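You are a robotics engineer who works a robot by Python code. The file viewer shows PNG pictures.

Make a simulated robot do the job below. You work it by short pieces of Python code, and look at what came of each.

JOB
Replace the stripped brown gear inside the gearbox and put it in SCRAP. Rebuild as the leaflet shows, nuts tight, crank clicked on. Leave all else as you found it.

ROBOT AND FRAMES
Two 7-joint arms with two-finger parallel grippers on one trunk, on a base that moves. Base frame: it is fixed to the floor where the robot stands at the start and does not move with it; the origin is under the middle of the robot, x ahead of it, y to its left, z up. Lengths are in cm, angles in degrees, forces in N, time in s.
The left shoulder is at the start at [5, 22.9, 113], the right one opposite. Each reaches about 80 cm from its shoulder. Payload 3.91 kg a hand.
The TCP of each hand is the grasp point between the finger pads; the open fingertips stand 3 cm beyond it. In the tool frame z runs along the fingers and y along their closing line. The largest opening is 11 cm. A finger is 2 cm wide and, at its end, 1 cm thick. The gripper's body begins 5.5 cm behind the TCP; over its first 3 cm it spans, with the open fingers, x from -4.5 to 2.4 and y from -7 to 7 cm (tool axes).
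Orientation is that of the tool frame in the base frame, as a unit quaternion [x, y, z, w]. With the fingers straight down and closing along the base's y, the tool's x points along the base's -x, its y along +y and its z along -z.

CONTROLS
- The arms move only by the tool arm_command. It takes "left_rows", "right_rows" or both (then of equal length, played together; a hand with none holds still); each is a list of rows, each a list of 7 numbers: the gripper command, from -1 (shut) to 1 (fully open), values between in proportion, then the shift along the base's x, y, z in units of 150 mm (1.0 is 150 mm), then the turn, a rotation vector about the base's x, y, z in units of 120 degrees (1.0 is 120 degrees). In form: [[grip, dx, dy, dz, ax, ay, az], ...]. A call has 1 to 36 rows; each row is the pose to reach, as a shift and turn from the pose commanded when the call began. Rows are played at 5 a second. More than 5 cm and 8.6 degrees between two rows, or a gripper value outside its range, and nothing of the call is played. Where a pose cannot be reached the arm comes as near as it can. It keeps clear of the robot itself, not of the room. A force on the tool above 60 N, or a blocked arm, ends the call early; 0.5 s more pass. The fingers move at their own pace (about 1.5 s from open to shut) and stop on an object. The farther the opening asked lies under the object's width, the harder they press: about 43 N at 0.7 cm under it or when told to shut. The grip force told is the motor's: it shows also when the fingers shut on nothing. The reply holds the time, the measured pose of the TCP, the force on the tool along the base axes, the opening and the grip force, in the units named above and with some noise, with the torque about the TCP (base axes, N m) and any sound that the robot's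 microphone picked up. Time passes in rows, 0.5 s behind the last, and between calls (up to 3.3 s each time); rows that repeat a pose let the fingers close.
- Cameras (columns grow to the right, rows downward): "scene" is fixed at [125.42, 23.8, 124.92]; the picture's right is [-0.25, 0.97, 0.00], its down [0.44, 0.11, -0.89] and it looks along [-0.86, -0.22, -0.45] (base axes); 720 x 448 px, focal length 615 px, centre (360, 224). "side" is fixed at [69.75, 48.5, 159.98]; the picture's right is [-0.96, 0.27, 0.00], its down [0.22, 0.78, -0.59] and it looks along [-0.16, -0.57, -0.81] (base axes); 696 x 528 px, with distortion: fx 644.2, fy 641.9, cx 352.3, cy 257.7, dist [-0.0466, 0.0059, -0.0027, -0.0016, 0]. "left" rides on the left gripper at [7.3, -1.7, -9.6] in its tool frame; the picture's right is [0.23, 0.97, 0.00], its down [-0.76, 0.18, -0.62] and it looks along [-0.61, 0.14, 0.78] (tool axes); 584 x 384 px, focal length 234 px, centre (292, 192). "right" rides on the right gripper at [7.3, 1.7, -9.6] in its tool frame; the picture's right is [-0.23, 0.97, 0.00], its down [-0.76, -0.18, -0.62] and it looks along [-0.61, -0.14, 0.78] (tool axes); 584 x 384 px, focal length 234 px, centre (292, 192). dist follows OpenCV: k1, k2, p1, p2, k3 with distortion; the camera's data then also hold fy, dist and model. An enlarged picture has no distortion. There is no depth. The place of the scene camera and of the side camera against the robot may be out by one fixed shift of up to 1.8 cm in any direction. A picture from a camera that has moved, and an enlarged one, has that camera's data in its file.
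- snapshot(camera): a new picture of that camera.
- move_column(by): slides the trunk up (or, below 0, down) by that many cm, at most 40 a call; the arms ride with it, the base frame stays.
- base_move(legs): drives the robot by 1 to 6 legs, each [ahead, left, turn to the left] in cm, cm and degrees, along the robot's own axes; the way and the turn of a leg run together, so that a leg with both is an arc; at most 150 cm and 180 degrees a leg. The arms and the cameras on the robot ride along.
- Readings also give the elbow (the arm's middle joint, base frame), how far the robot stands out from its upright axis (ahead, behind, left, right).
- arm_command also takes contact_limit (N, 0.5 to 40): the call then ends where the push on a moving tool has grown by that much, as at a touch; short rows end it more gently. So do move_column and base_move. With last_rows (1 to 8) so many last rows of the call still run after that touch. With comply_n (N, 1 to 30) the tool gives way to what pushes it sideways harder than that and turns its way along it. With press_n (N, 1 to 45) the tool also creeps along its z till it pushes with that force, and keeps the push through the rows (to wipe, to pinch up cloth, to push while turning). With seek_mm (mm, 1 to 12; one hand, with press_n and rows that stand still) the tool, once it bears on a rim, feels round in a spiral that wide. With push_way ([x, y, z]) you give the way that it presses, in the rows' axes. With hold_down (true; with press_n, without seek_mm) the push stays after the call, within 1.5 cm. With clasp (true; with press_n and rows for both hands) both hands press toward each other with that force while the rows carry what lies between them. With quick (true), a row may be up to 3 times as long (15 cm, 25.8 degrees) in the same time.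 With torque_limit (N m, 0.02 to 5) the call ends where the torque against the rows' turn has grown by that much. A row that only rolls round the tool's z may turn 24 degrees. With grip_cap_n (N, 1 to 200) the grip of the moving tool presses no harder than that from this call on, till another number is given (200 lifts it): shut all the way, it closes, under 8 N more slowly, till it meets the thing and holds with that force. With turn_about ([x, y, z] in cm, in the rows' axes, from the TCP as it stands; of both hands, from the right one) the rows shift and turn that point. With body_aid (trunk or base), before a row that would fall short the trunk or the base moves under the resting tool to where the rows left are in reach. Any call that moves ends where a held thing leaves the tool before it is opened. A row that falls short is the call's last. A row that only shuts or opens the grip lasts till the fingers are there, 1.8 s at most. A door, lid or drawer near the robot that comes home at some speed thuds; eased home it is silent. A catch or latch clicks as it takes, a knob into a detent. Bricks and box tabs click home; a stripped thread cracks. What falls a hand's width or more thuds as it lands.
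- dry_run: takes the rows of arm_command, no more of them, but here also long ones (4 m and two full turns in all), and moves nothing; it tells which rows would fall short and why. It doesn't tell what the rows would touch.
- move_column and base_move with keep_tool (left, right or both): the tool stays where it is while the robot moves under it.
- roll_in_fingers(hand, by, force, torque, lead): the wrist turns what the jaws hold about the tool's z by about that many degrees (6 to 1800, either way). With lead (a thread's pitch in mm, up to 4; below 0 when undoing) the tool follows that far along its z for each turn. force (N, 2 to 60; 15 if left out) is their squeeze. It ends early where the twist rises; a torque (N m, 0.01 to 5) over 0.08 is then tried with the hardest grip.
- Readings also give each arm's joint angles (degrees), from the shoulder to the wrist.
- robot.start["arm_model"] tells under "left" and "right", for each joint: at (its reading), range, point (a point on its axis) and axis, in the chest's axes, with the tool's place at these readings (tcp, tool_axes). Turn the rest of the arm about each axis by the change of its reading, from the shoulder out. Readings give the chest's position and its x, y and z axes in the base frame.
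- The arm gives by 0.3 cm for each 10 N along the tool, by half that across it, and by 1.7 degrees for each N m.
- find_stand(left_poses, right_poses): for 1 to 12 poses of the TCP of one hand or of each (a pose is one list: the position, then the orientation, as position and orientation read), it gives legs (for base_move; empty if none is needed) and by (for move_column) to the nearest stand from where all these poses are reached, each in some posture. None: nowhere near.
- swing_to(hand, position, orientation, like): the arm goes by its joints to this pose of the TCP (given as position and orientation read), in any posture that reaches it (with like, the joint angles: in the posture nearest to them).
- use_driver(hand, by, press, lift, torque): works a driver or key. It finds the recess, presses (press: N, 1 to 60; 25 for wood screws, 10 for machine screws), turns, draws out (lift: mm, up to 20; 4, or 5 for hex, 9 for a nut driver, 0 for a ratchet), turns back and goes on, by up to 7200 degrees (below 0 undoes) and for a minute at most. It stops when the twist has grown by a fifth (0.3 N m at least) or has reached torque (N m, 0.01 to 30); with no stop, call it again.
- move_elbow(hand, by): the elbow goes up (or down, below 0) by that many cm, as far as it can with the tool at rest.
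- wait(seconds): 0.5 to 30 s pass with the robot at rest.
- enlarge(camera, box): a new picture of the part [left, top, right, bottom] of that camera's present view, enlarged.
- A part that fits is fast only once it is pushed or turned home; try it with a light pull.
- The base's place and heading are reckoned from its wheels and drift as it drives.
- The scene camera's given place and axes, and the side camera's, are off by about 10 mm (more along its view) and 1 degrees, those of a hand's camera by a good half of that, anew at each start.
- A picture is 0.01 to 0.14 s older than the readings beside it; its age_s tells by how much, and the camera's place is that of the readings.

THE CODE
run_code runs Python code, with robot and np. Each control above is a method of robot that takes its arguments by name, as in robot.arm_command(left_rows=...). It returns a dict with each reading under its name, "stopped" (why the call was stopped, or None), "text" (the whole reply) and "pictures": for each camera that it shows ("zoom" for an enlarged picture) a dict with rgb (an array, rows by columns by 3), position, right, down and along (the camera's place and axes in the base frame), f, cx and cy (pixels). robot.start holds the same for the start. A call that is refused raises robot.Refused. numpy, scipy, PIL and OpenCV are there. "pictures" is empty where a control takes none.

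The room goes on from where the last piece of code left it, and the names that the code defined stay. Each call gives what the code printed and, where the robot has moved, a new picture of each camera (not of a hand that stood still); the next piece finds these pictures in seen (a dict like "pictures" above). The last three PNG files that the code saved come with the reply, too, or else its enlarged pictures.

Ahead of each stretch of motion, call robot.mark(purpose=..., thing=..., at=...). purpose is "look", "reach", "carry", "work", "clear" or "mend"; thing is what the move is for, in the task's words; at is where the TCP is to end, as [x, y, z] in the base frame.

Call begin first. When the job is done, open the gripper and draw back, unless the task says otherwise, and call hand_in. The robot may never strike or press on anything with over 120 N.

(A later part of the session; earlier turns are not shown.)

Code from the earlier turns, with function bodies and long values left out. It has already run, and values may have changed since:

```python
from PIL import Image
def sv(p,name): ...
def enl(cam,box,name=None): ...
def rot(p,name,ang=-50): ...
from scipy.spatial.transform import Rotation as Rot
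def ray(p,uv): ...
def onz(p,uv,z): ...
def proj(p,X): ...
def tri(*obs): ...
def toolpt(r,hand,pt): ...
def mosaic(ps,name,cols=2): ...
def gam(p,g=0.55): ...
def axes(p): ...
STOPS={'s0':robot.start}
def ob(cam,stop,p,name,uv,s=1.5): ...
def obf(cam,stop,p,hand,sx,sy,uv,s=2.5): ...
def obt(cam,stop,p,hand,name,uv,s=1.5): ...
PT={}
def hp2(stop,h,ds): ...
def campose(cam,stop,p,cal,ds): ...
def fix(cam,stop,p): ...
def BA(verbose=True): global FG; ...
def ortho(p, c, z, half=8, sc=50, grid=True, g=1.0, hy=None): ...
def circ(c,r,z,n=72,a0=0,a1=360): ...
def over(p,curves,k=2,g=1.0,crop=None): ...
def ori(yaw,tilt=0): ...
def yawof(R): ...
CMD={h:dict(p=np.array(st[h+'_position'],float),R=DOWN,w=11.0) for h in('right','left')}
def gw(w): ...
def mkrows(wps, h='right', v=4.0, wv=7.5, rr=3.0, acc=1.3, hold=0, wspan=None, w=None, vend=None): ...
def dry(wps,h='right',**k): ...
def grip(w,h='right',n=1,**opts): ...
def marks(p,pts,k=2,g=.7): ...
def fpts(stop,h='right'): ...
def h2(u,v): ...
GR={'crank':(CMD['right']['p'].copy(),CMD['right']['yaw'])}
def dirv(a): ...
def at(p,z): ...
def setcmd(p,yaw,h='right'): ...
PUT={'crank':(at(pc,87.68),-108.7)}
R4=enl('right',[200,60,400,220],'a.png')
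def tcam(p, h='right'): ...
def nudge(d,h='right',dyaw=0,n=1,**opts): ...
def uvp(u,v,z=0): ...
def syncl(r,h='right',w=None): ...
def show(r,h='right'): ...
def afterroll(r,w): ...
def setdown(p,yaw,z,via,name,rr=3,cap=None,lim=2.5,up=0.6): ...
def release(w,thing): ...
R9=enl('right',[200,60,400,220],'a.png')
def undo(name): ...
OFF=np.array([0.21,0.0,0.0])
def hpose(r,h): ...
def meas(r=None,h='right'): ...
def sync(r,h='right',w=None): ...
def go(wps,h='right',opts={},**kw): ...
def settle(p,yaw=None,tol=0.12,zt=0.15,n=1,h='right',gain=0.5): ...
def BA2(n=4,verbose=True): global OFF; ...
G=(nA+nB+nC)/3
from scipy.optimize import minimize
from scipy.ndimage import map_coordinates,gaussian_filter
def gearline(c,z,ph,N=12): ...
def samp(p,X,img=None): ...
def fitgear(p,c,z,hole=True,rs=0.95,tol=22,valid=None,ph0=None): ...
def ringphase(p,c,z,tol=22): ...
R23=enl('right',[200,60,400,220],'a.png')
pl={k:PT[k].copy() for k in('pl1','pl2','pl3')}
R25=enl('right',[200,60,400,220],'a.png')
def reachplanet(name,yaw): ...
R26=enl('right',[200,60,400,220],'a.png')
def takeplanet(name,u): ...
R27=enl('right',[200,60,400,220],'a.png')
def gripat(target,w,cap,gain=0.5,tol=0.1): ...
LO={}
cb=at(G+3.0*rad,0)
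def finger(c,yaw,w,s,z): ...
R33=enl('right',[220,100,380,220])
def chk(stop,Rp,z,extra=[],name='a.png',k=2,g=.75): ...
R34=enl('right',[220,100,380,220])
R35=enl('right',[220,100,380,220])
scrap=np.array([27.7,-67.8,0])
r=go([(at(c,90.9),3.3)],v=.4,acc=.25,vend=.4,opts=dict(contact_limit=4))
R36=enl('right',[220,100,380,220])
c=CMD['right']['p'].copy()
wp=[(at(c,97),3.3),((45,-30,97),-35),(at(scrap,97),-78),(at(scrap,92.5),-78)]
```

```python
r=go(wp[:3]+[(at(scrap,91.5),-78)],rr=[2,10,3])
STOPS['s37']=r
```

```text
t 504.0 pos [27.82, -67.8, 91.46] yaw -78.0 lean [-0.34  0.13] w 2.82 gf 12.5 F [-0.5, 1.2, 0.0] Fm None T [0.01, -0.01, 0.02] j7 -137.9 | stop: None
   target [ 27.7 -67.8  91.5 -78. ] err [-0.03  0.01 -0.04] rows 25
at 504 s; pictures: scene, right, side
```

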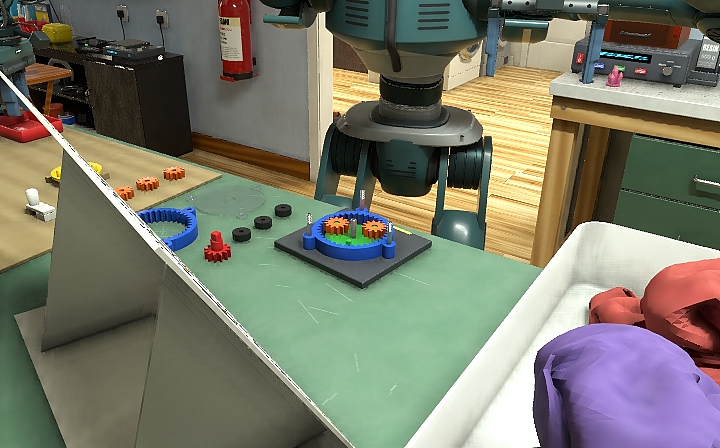

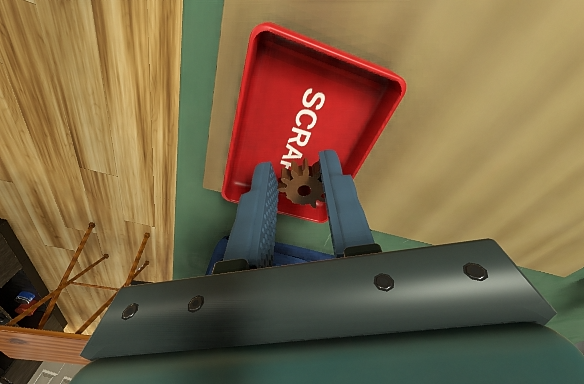

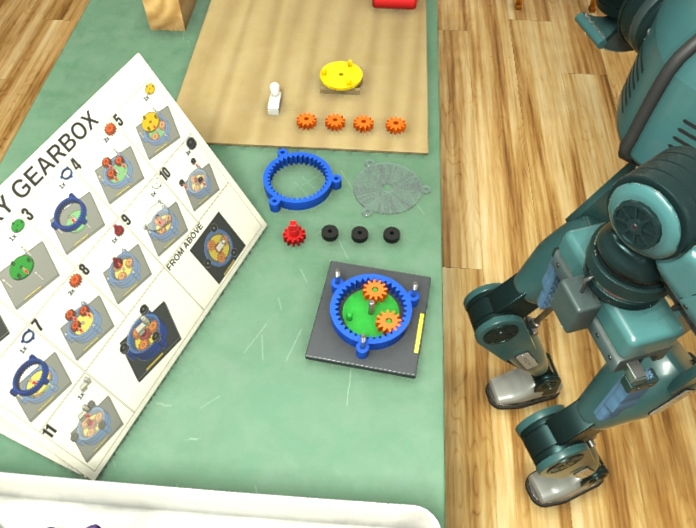

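```python
r=go([(at(CMD['right']['p'],87.6),-78)],v=.5,acc=.5,vend=.25,opts=dict(contact_limit=2.5))
S38=enl('side',[313,260,429,350]);C38=enl('scene',[305,195,405,260]);S38f=fix('side','s37',S38);C38f=fix('scene','s37',C38)
cv=[]
for n in('pl2','pl3'):
    c,ph,s=fitgear(S38f,pl[n],86.83); d=c-G; LO[n]=(c,ph); print(n,c,ph,s,'orbit',np.hypot(*d[:2]),np.degrees(np.arctan2(d[1],d[0]))); cv.append(gearline(c,86.83,ph))
Sq=enl('side',[295,85,411,150]);Sqf=fix('side','s37',Sq); cv2_=[];BG={}
for n,p in(('spare',PT['spare']),('pl1',PUT['pl1'][0]),('pl2',PUT['pl2'][0]),('pl3',PUT['pl3'][0])):
    c,ph,s=fitgear(Sqf,p,85.68); BG[n]=(c,ph); print(n,c,ph,s,p); cv2_.append(gearline(c,85.68,ph))
Image.fromarray(over(Sqf,cv2_,k=2)).save('a.png')
pin=[circ(cb,.4,85.62),circ(cb,.27,86.7),circ(cb,.4,86.5)]
mosaic([over(C38f,pin,k=3,crop=(220,220,420,400)),over(S38f,pin,k=3,crop=(130,240,330,420))],'b.png')
```

```text
t 506.3 pos [27.83, -67.81, 88.25] yaw -77.7 lean [-0.32 -0.03] w 2.82 gf 12.5 F [-0.6, 0.1, 0.3] Fm None T [-0.01, -0.01, 0.0] j7 -138.5 | stop: stopped in row 9 (right hand): the force on the tool changed by as much as was asked; the commanded pose now lies on the row's line, as far along as the tool got
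   target [ 27.69 -67.8   87.6  -78.  ] err [-0.01 -0.    0.65] rows 9
pl2 [53.18  8.76 86.83] 18.444391285703862 0.83 orbit 2.9668683388872124 124.03427617320858
pl3 [53.49  3.59 86.83] 18.405256021670976 0.8 orbit 3.0247007796294767 -116.52371415992297
spare [ 40.31 -28.21  85.68] 11.133672029021866 0.7 [ 40.31 -28.23  85.68]
pl1 [ 54.55 -33.06  85.68] 26.13048194380691 0.7 [ 54.39 -33.12  87.6 ]
pl2 [ 49.97 -31.58  85.68] 26.44631373741254 0.7 [ 49.88 -31.64  88.1 ]
pl3 [ 45.45 -29.98  85.68] 25.995574449787327 0.69 [ 45.28 -29.9   87.94]
at 506 s; pictures: scene, right, side, a.png, b.png
```

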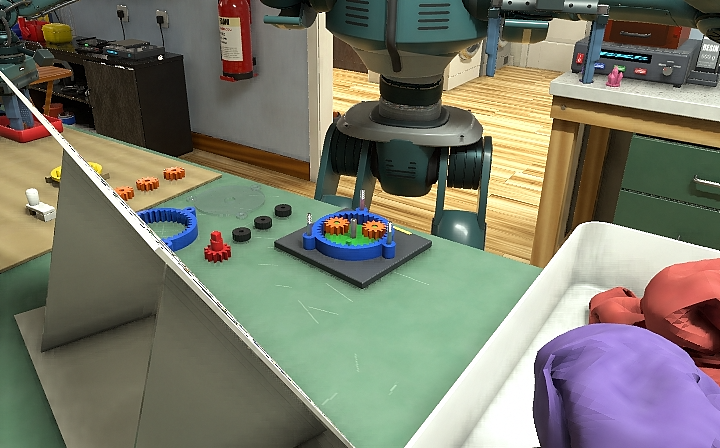

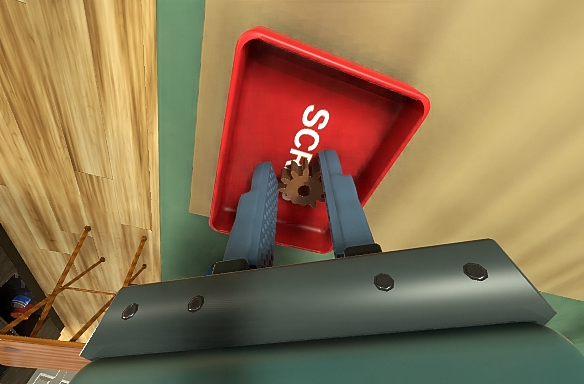

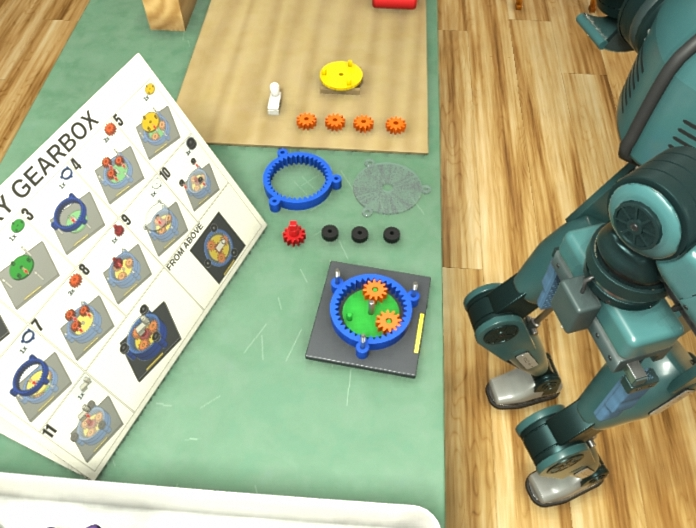

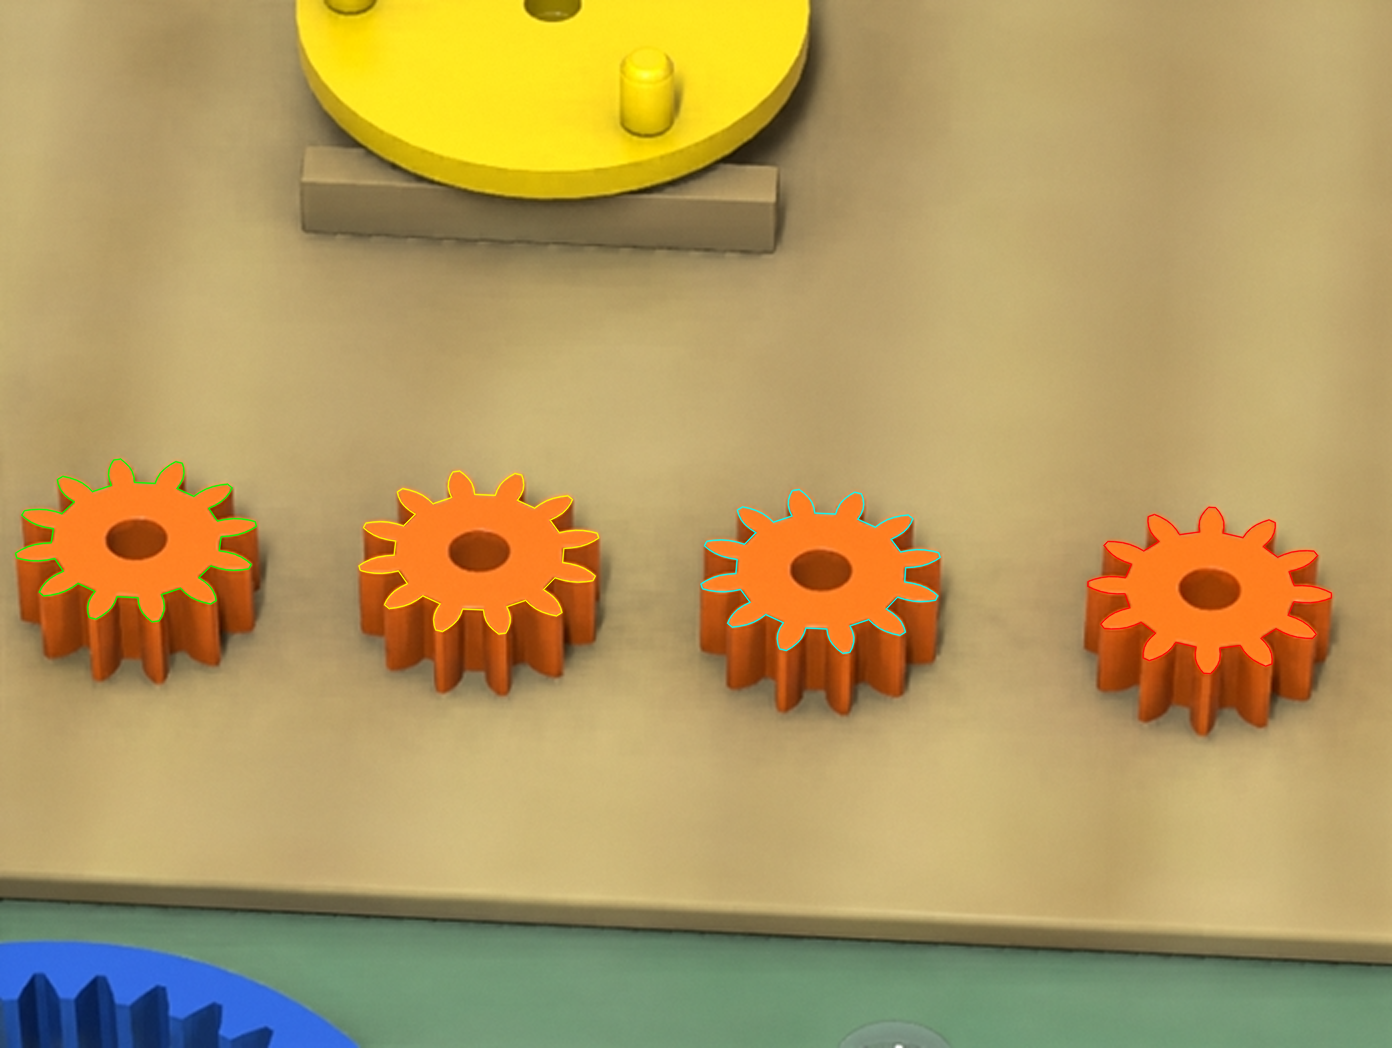

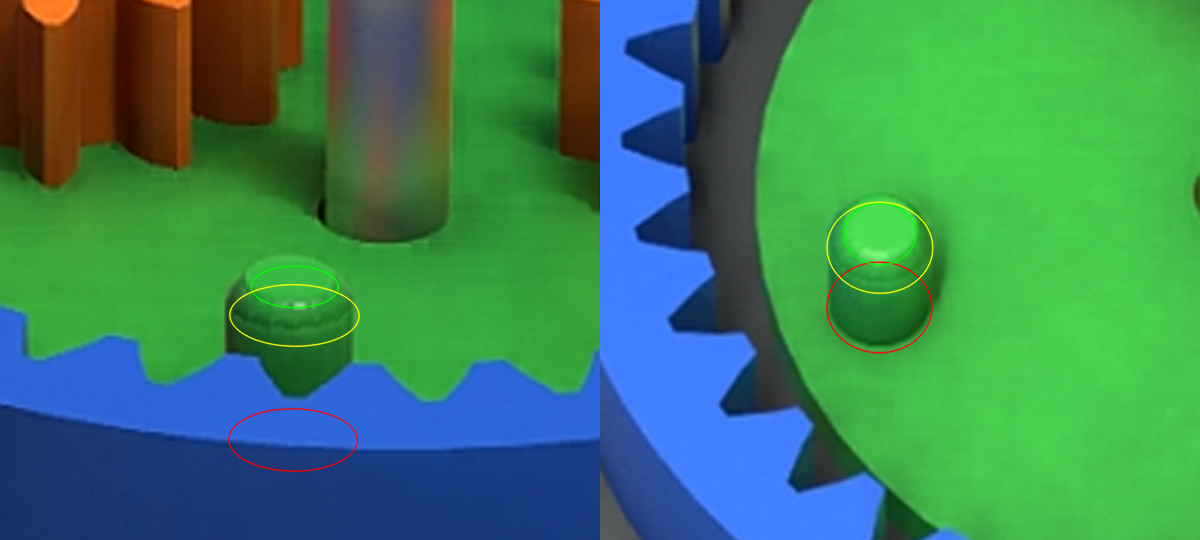

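```python
release(4.3,'stripped brown gear')
DO=1.05
def gearpose(c,yaw): return at(c,0)-DO*dirv(yaw)
ys=BG['spare'][1]-45
ps=gearpose(BG['spare'][0],ys)
robot.mark(purpose='reach',thing='spare orange gear',at=at(ps,87.8).tolist())
c=CMD['right']['p'].copy()
r=go([(at(c,96),-78),(at(ps,95),ys),(at(ps,89.3),ys)],rr=[3,2.5],vend=.6,hold=1)
STOPS['s39']=r
R39=enl('right',[220,90,380,210]);R39f=fix('right','s39',R39)
g=fitgear(R39f,BG['spare'][0],85.68);print(g,BG['spare'],meas()-ps)
chk('s39',R39,85.68,[gearline(g[0],85.68,g[1])])
Ct2=enl('scene',[0,95,90,151],'b.png')
```

```text
t 506.9 pos [27.83, -67.81, 88.25] yaw -77.7 lean [-0.32 -0.03] w 4.32 gf 0.1 F [0.1, -0.7, 0.1] Fm [0.09, -0.26, -0.07] T [0.0, -0.03, -0.02] j7 -138.5 | stop: None
t 510.8 pos [39.64, -27.58, 89.23] yaw -33.7 lean [-0.35 -0.37] w 4.32 gf 0.0 F [0.3, -0.3, -0.8] Fm None T [0.02, -0.01, -0.01] j7 -96.4 | stop: None
   target [ 39.44 -27.62  89.3  -33.87] err [ 0.05  0.05 -0.07] rows 19
(array([ 40.01, -27.99,  85.68]), np.float64(11.34395992288392), np.float64(0.15)) (array([ 40.31, -28.21,  85.68]), np.float64(11.133672029021866)) [ 0.05  0.05 89.23]
at 511 s; pictures: scene, right, side, a.png, b.png
```

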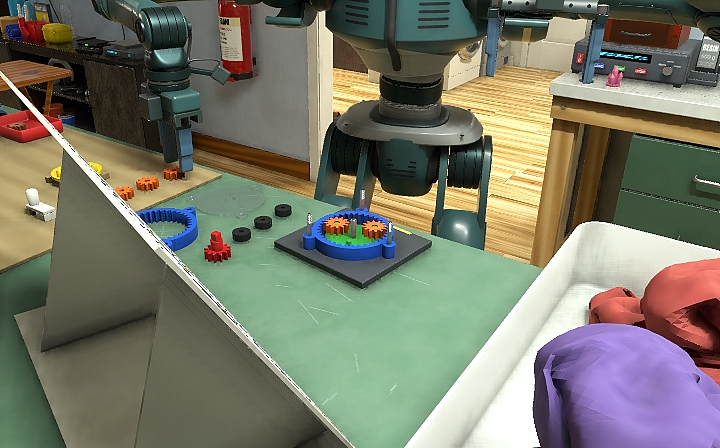

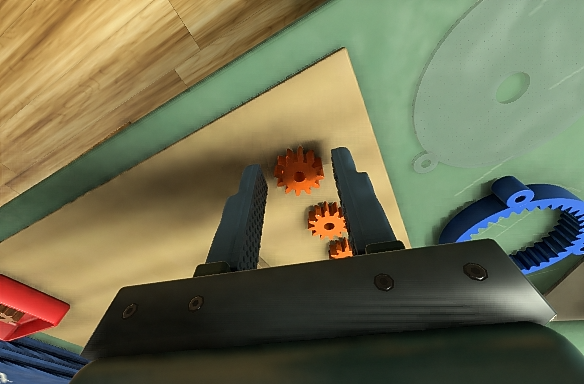

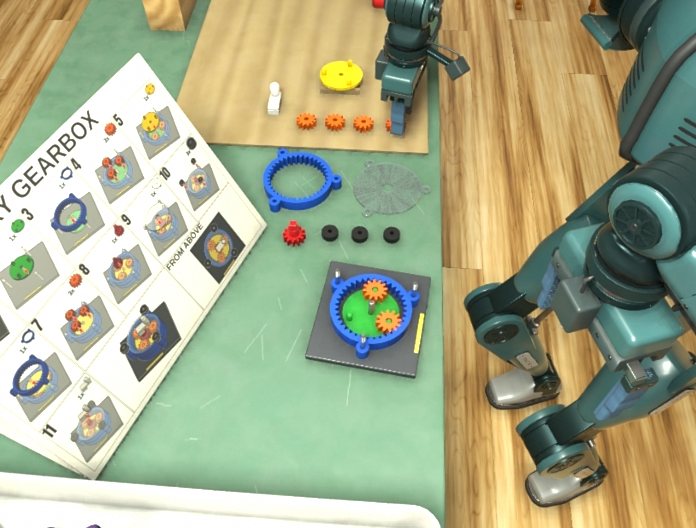

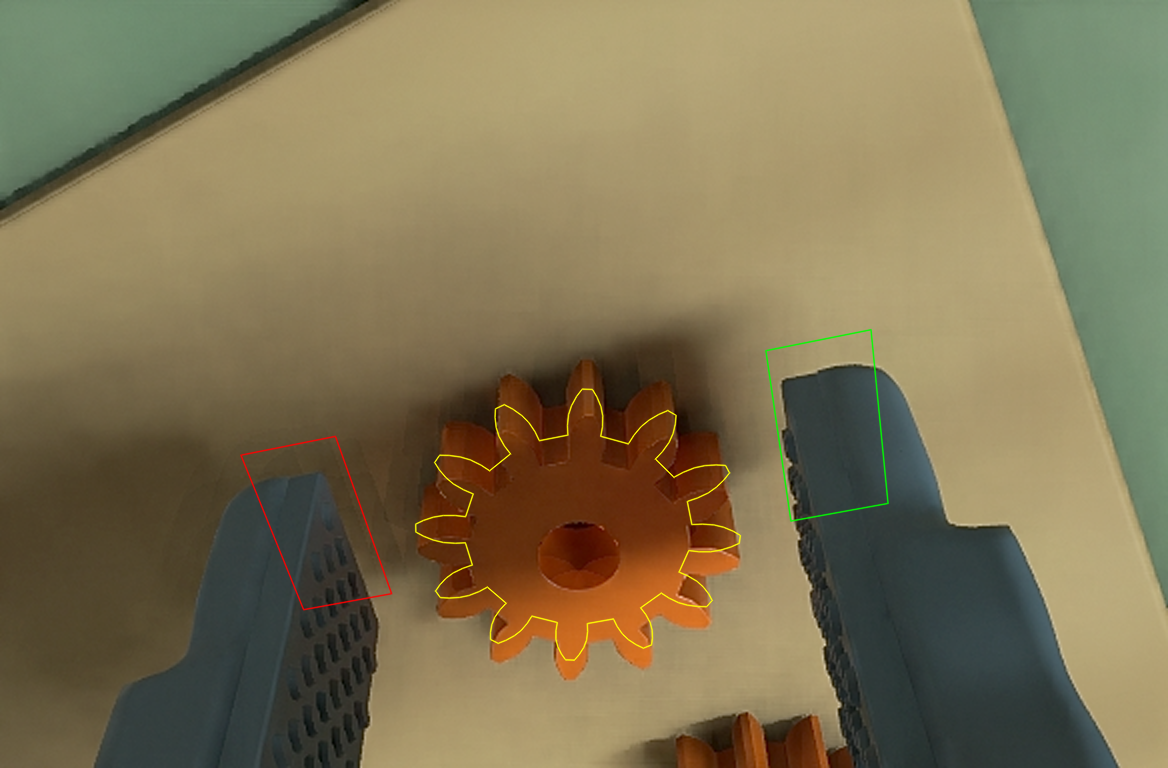

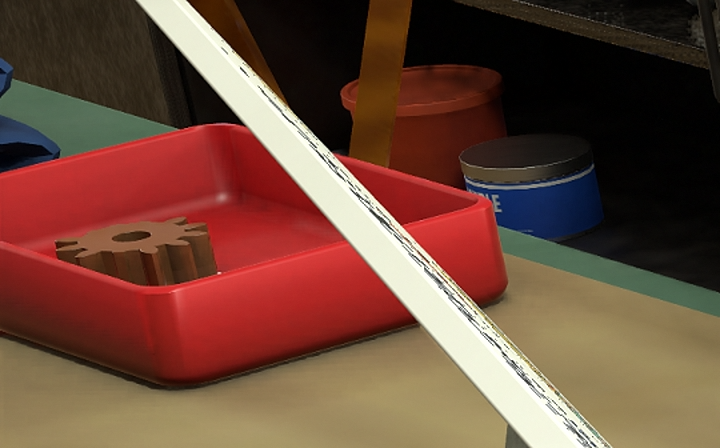

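```python
_base=gearline((0,0),0,0)[:,:2]
_seg=np.concatenate([np.linspace(a,b,3,endpoint=False) for a,b in zip(_base[:-1],_base[1:])])
_t=np.roll(_seg,-1,0)-np.roll(_seg,1,0);_t/=np.linalg.norm(_t,axis=1)[:,None];_nn=np.stack([_t[:,1],-_t[:,0]],1)
def edgescore(p,img,Pts,Nn,d=0.025,cap=25):
    a=samp(p,Pts+d*Nn,img);b=samp(p,Pts-d*Nn,img)
    return np.tanh(np.linalg.norm(a-b,axis=-1)/cap)
def prep(p): return gaussian_filter(gam(p,.7).astype(float),(0.7,0.7,0))
def fitgear2(p,c,z,hole=0.43,rng=.3,ph0=None,fitz=False):
    img=prep(p); h=circ((0,0),1,0,90)[:,:2]
    S=np.vstack([_seg,h*hole]) if hole else _seg; N=np.vstack([_nn,h]) if hole else _nn
    def sc(x,d=.025):
        a=np.radians(x[2]*30);R=np.array([[np.cos(a),-np.sin(a)],[np.sin(a),np.cos(a)]]); zz=z+(x[3] if fitz and len(x)>3 else 0)
        return -edgescore(p,img,np.c_[S@R.T+x[:2],np.full(len(S),zz)],np.c_[N@R.T,np.zeros(len(S))],d).mean()
    phs=np.arange(0,30,2.) if ph0 is None else ph0+np.arange(-4,4.1,2)
    cand=sorted(((sc(np.array([c[0]+dx,c[1]+dy,ph/30]),.04),(c[0]+dx,c[1]+dy,ph/30)) for dx in np.arange(-rng,rng+.01,.06) for dy in np.arange(-rng,rng+.01,.06) for ph in phs))[:4]
    res=[]
    for _,x0 in cand:
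        x0=np.array(x0); s=minimize(lambda x:sc(x,.018),x0,method='Nelder-Mead',options=dict(initial_simplex=np.vstack([x0,x0+np.eye(3)*.03]),xatol=1e-3,fatol=1e-5)); res.append((s.fun,s.x))
    f,x=min(res,key=lambda q:q[0])
    return np.array([x[0],x[1],z]),(x[2]*30)%30,round(-f,2)
g=fitgear2(R39f,BG['spare'][0],85.68);print(g,onz(R39f,h2(579,555),85.68))
chk('s39',R39,85.68,[gearline(g[0],85.68,g[1])])
# the same fit on earlier hand pictures, to see the camera's bias
for st_,P_,lst in (('s33',R33,(('pl2',86.83),('pl3',86.83))),('s34',R34,(('pl2',86.83),('pl3',86.83))),('s27',R27,(('pl3',88.63),)),('s26',R26,(('pl2',88.63),)),('s25',R25,(('pl1',88.63),('pl2',88.63),('pl3',88.63))),('s23',R23,(('pl2',88.63),)),('s9',R9,(('pl2',88.63),('pl3',88.63))),('s4',R4,(('pl1',88.63),('pl3',88.63)))):
    t,R=hp2(st_,'right',{})
    for n,z in lst:
        c,ph,s=fitgear2(fix('right',st_,P_),pl[n],z,rng=.18); ref=G+3*dirv({'pl1':3.3,'pl2':123.3,'pl3':243.3}[n]); e=at(c-ref,0)
        print(st_,n,'yaw %.0f'%yawof(Rot.from_matrix(R)),e[:2],'tool',(R.T@e)[:2],round(ph,1),s)
```

```text
(array([ 40.23, -28.2 ,  85.68]), np.float64(10.969910803313077), np.float64(0.69)) [ 40.22 -28.18  85.68]
s33 pl2 yaw 4 [-0.1  -0.08] tool [ 0.1  -0.08] 17.8 0.7
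s33 pl3 yaw 4 [-0.09 -0.07] tool [ 0.1  -0.06] 18.3 0.83
s34 pl2 yaw 4 [-0.06 -0.06] tool [ 0.06 -0.06] 18.0 0.74
s34 pl3 yaw 4 [-0.05 -0.05] tool [ 0.05 -0.05] 18.3 0.91
s27 pl3 yaw -116 [-0.08 -0.02] tool [-0.05 -0.06] 17.4 0.95
s26 pl2 yaw -56 [ 0.04 -0.14] tool [-0.13 -0.04] 18.1 0.8
s25 pl1 yaw 4 [-0.13  0.04] tool [0.13 0.05] 18.1 0.85
s25 pl2 yaw 4 [-0.11  0.05] tool [0.11 0.06] 18.3 0.9
s25 pl3 yaw 4 [-0.12  0.07] tool [0.12 0.08] 17.8 0.79
s23 pl2 yaw -27 [-0.08 -0.06] tool [ 0.05 -0.09] 17.9 0.96
s9 pl2 yaw -120 [0.   0.01] tool [ 0.01 -0.  ] 18.1 0.67
s9 pl3 yaw -120 [-0.01  0.01] tool [ 0.   -0.02] 18.2 0.73
s4 pl1 yaw -115 [ 0.   -0.03] tool [-0.03  0.02] 18.1 0.77
s4 pl3 yaw -115 [0.01 0.  ] tool [0.01 0.01] 18.1 0.64
at 511 s; pictures: a.png
```

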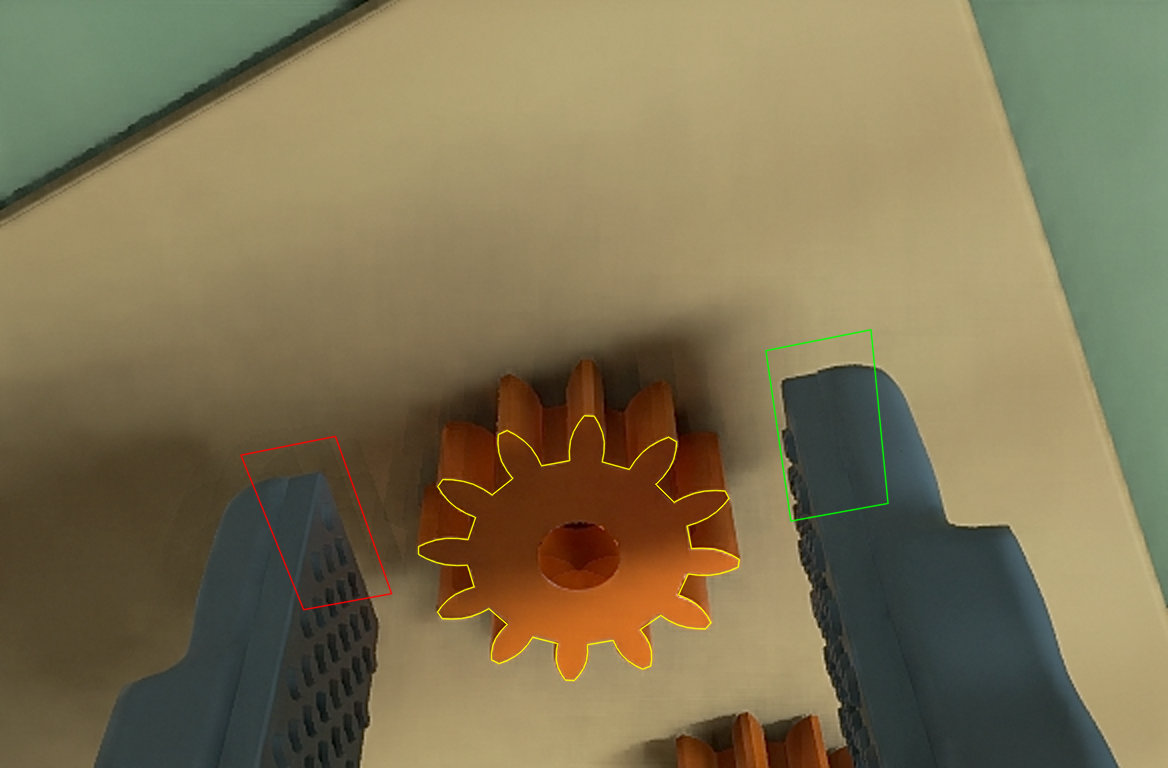

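```python
d=gearpose(g[0],ys)-at(meas(),0); print(d)
newOFF=np.array([0.08,-0.04,0]); CMD['right']['p']+=OFF-newOFF; OFF=newOFF
c=CMD['right']['p'].copy()
r=go([(at(c+0.7*d,87.85),ys)],v=.6,acc=.5,vend=.4)
r=grip(2.3,grip_cap_n=18)
STOPS['s40']=r;R40=enl('right',[220,110,380,230])
def inhand(stop,Rp,ztop,c0,hole=.43,rng=.3,draw=None):
    p=fix('right',stop,Rp); g=fitgear2(p,c0,ztop,hole=hole,rng=rng); t,R=hp2(stop,'right',{})
    loc=R.T@(g[0]-t); y=yawof(Rot.from_matrix(R)); rel=(g[1]-y)%30
    print('in hand',loc,'phase rel',round(rel,2),'score',g[2])
    if draw: Image.fromarray(over(p,[gearline(g[0],ztop,g[1])],k=2,g=.75)).save(draw)
    return loc,rel
loc,rel=inhand('s40',R40,85.68,BG['spare'][0],draw='a.png')
```

```text
[-0.14 -0.04  0.  ]
t 511.9 pos [39.59, -27.64, 87.86] yaw -33.7 lean [-0.28 -0.52] w 4.32 gf 0.1 F [-0.1, 0.5, -0.5] Fm None T [0.03, 0.01, -0.04] j7 -96.4 | stop: None
   target [ 39.43 -27.61  87.85 -33.87] err [0.08 0.01 0.01] rows 3
t 512.9 pos [39.6, -27.64, 87.85] yaw -33.7 lean [-0.28 -0.52] w 3.19 gf 16.4 F [-0.3, 0.2, -0.4] Fm [0.17, 0.08, 0.13] T [0.0, 0.0, -0.01] j7 -96.4 | stop: None
in hand [-1.01 -0.02  2.17] phase rel 14.72 score 0.71
at 513 s; pictures: scene, right, side, a.png
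```

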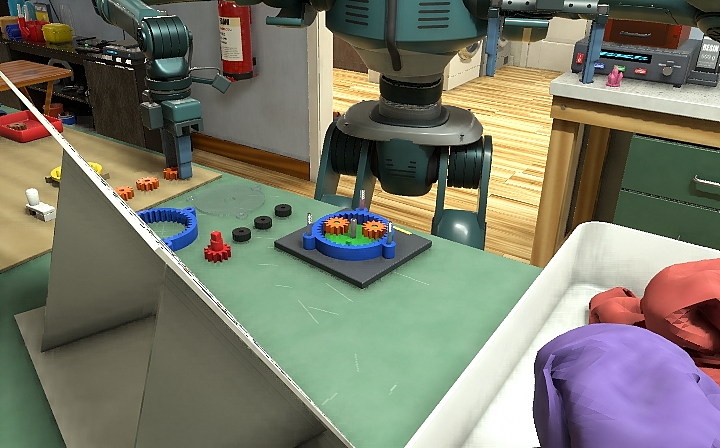

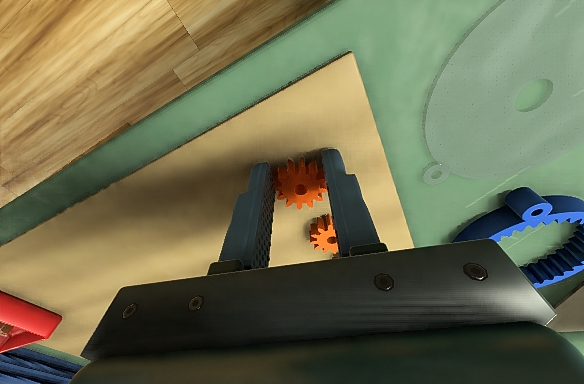

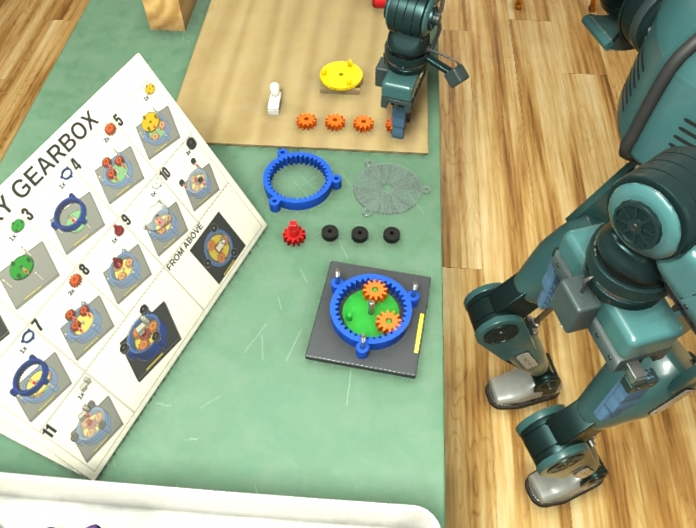

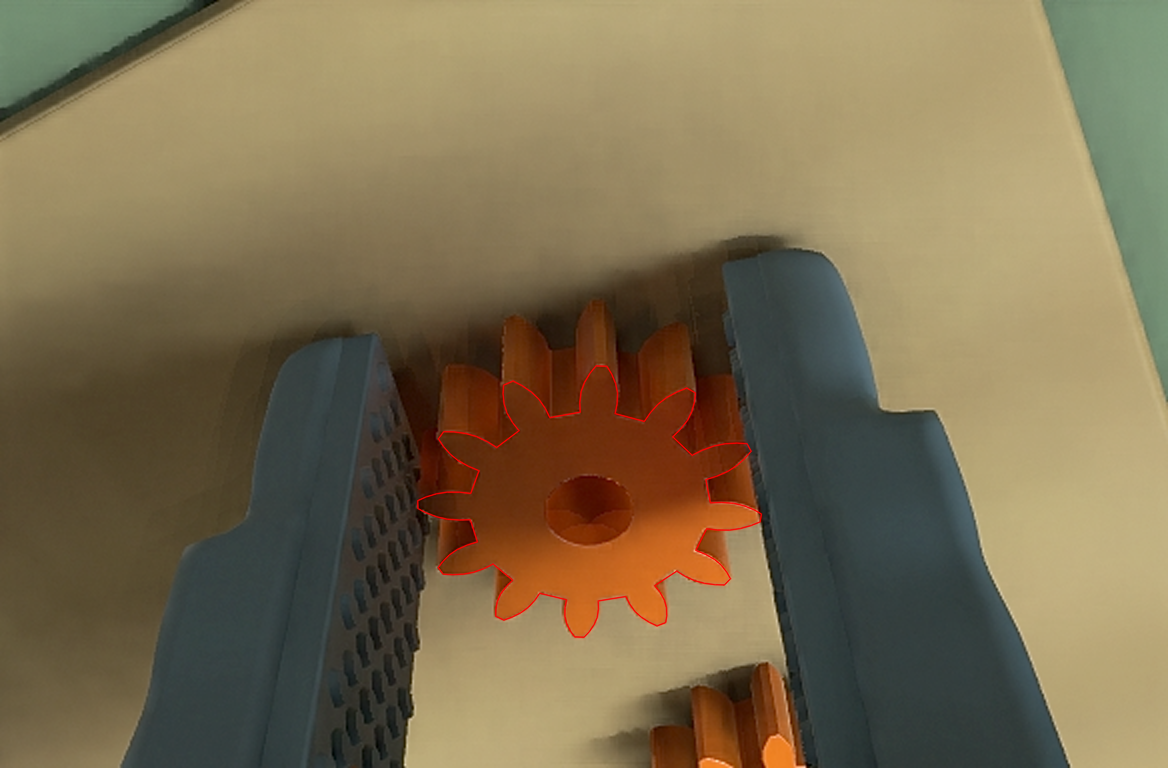

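```python
pin=cb+[-0.02,-0.02,0]
def tcpfor(c,loc,yaw): return at(c,0)-at(ori(yaw).apply(loc),0)
yi=18.3-rel; tp=tcpfor(pin,loc,yi)
robot.mark(purpose='carry',thing='spare orange gear',at=at(tp,89.0).tolist())
c=CMD['right']['p'].copy()
r=go([(at(c,94.5),ys),(at(tp,97.5),yi),(at(tp,90.7),yi)],rr=[3,2],vend=.5,hold=2)
STOPS['s41']=r;R41=enl('right',[205,70,385,230]);C41=enl('scene',[305,190,405,255]);C41f=fix('scene','s41',C41)
def relcheck(stop,Rp,loc,refs,hole=.43,draw='a.png'):
    # place of the held gear, corrected by what the same picture shows of known gears
    p=fix('right',stop,Rp);t,R=hp2(stop,'right',{});top=t+R@loc;cv=[];es=[]
    g=fitgear2(p,top,top[2],hole=hole,rng=.15);cv.append(gearline(g[0],top[2],g[1]))
    for c,z in refs:
        q=fitgear2(p,c,z,rng=.18);es.append(at(q[0]-at(c,z),0));cv.append(gearline(q[0],z,q[1]));print('  ref',q,es[-1])
    e=np.mean(es,0) if es else 0
    print('held',g,'in hand',R.T@(g[0]-t),'corrected',g[0]-e)
    if draw: Image.fromarray(over(p,cv,k=2,g=.75)).save(draw)
    return g[0]-e,g[1]
pins={k:G+3*dirv(a) for k,a in(('pl1',3.3),('pl2',123.3),('pl3',243.3))}
gc,gp=relcheck('s41',R41,loc,[(pins['pl2'],86.83),(pins['pl3'],86.83)]); print('off pin',gc-pin)
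q=fitgear2(C41f,gc,gc[2],rng=.18);print('scene',q)
Image.fromarray(over(C41f,[gearline(gc,gc[2],gp),circ(pin,.27,86.73)],k=2)).save('b.png')
```

```text
t 517.0 pos [56.84, 6.22, 90.8] yaw 3.6 lean [-0.11 -0.23] w 3.19 gf 16.8 F [-0.5, -0.5, -0.9] Fm [0.19, 0.27, 0.02] T [0.0, 0.02, 0.01] j7 -118.1 | stop: None
   target [56.81  6.4  90.7   3.58] err [-0.05 -0.14  0.1 ] rows 20
  ref (array([53.1 ,  8.7 , 86.83]), np.float64(18.26295493678217), np.float64(0.97)) [-0.1  -0.11  0.  ]
  ref (array([53.4 ,  3.5 , 86.83]), np.float64(18.21670567965991), np.float64(0.86)) [-0.1  -0.12  0.  ]
held (array([57.76,  6.3 , 88.63]), np.float64(18.107818994964322), np.float64(0.93)) in hand [-1.01 -0.02  2.17] corrected [57.86  6.41 88.63]
off pin [ 0.04 -0.04 88.63]
scene (array([57.87,  6.39, 88.63]), np.float64(18.712867532840527), np.float64(0.9))
at 517 s; pictures: scene, right, side, a.png, b.png
```

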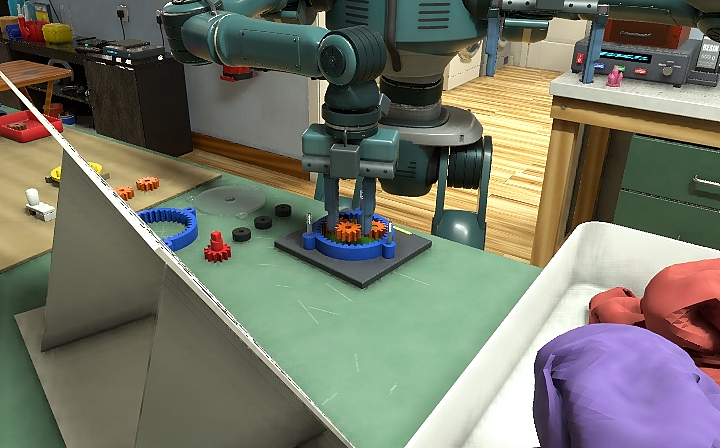

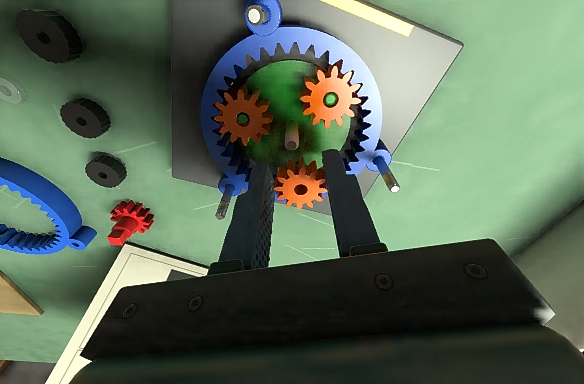

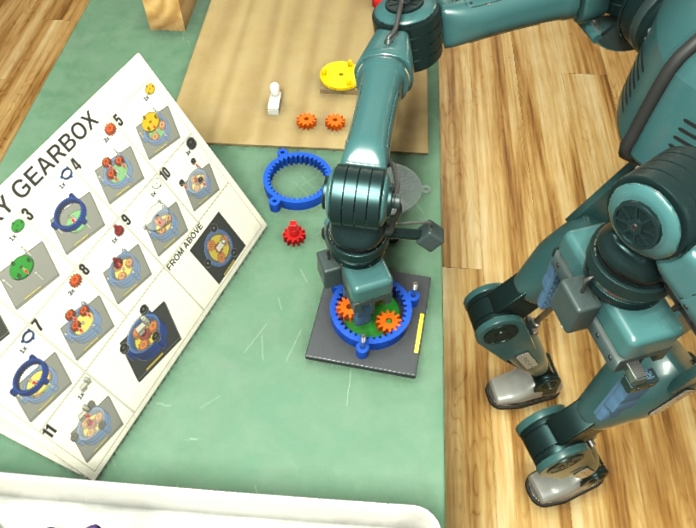

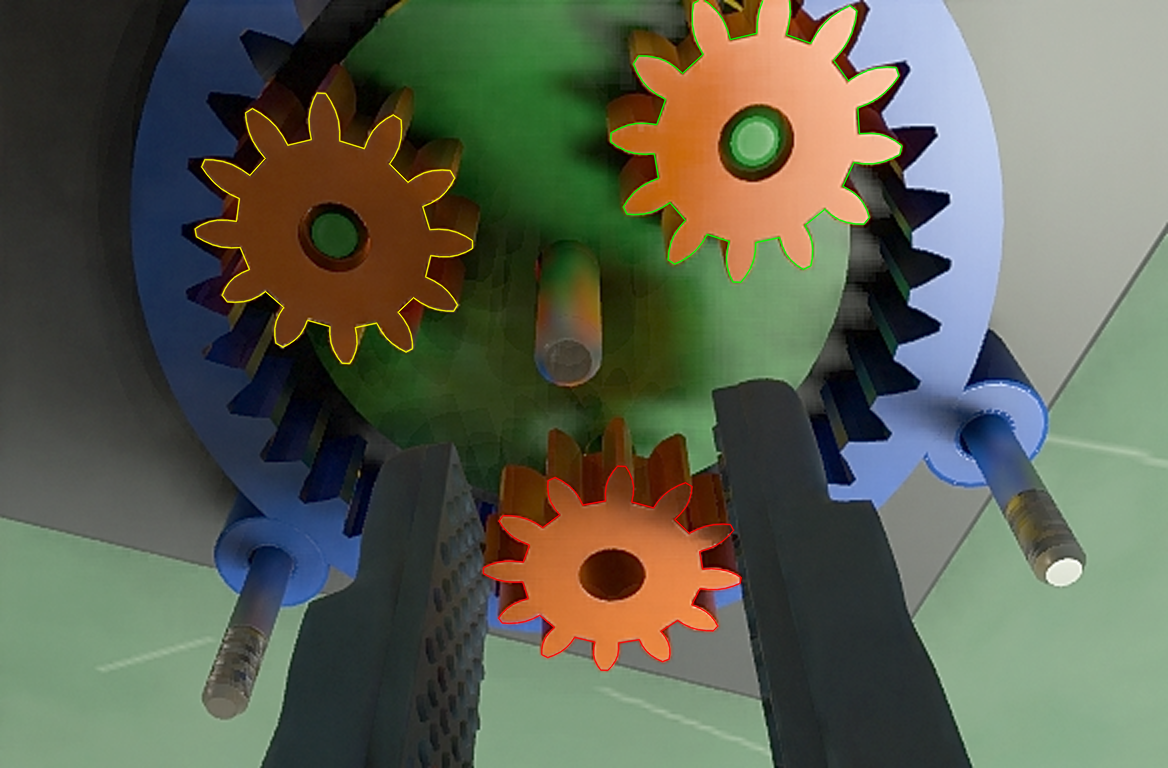

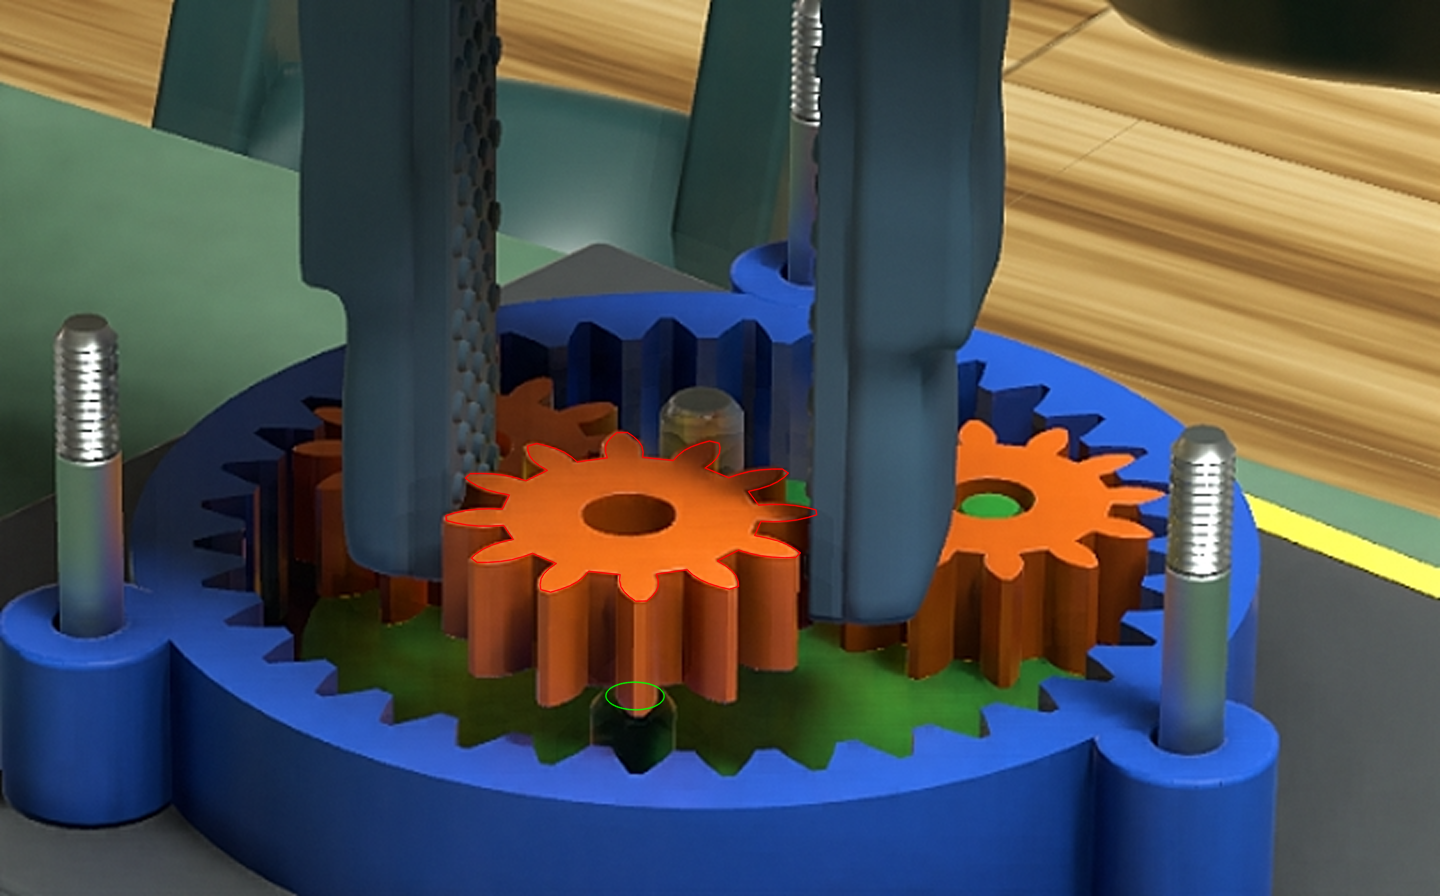

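```python
c=CMD['right']['p'].copy()
r=go([(at(c+[-0.03,0.03,0],88.7),yi)],v=.2,acc=.2,opts=dict(contact_limit=4))
STOPS['s42']=r;R42=enl('right',[205,70,385,230],'a.png');C42=enl('scene',[305,190,405,255],'b.png')
```

```text
t 519.9 pos [56.83, 6.27, 89.03] yaw 3.4 lean [-0.11 -0.23] w 3.19 gf 16.4 F [1.0, -0.5, 0.8] Fm None T [-0.05, -0.04, -0.04] j7 -118.3 | stop: stopped in row 11 (right hand): the force on the tool changed by as much as was asked; the commanded pose now lies on the row's line, as far along as the tool got
   target [56.76  6.38 88.7   3.58] err [-0.01 -0.07  0.33] rows 11
at 520 s; pictures: scene, right, side, a.png, b.png
```

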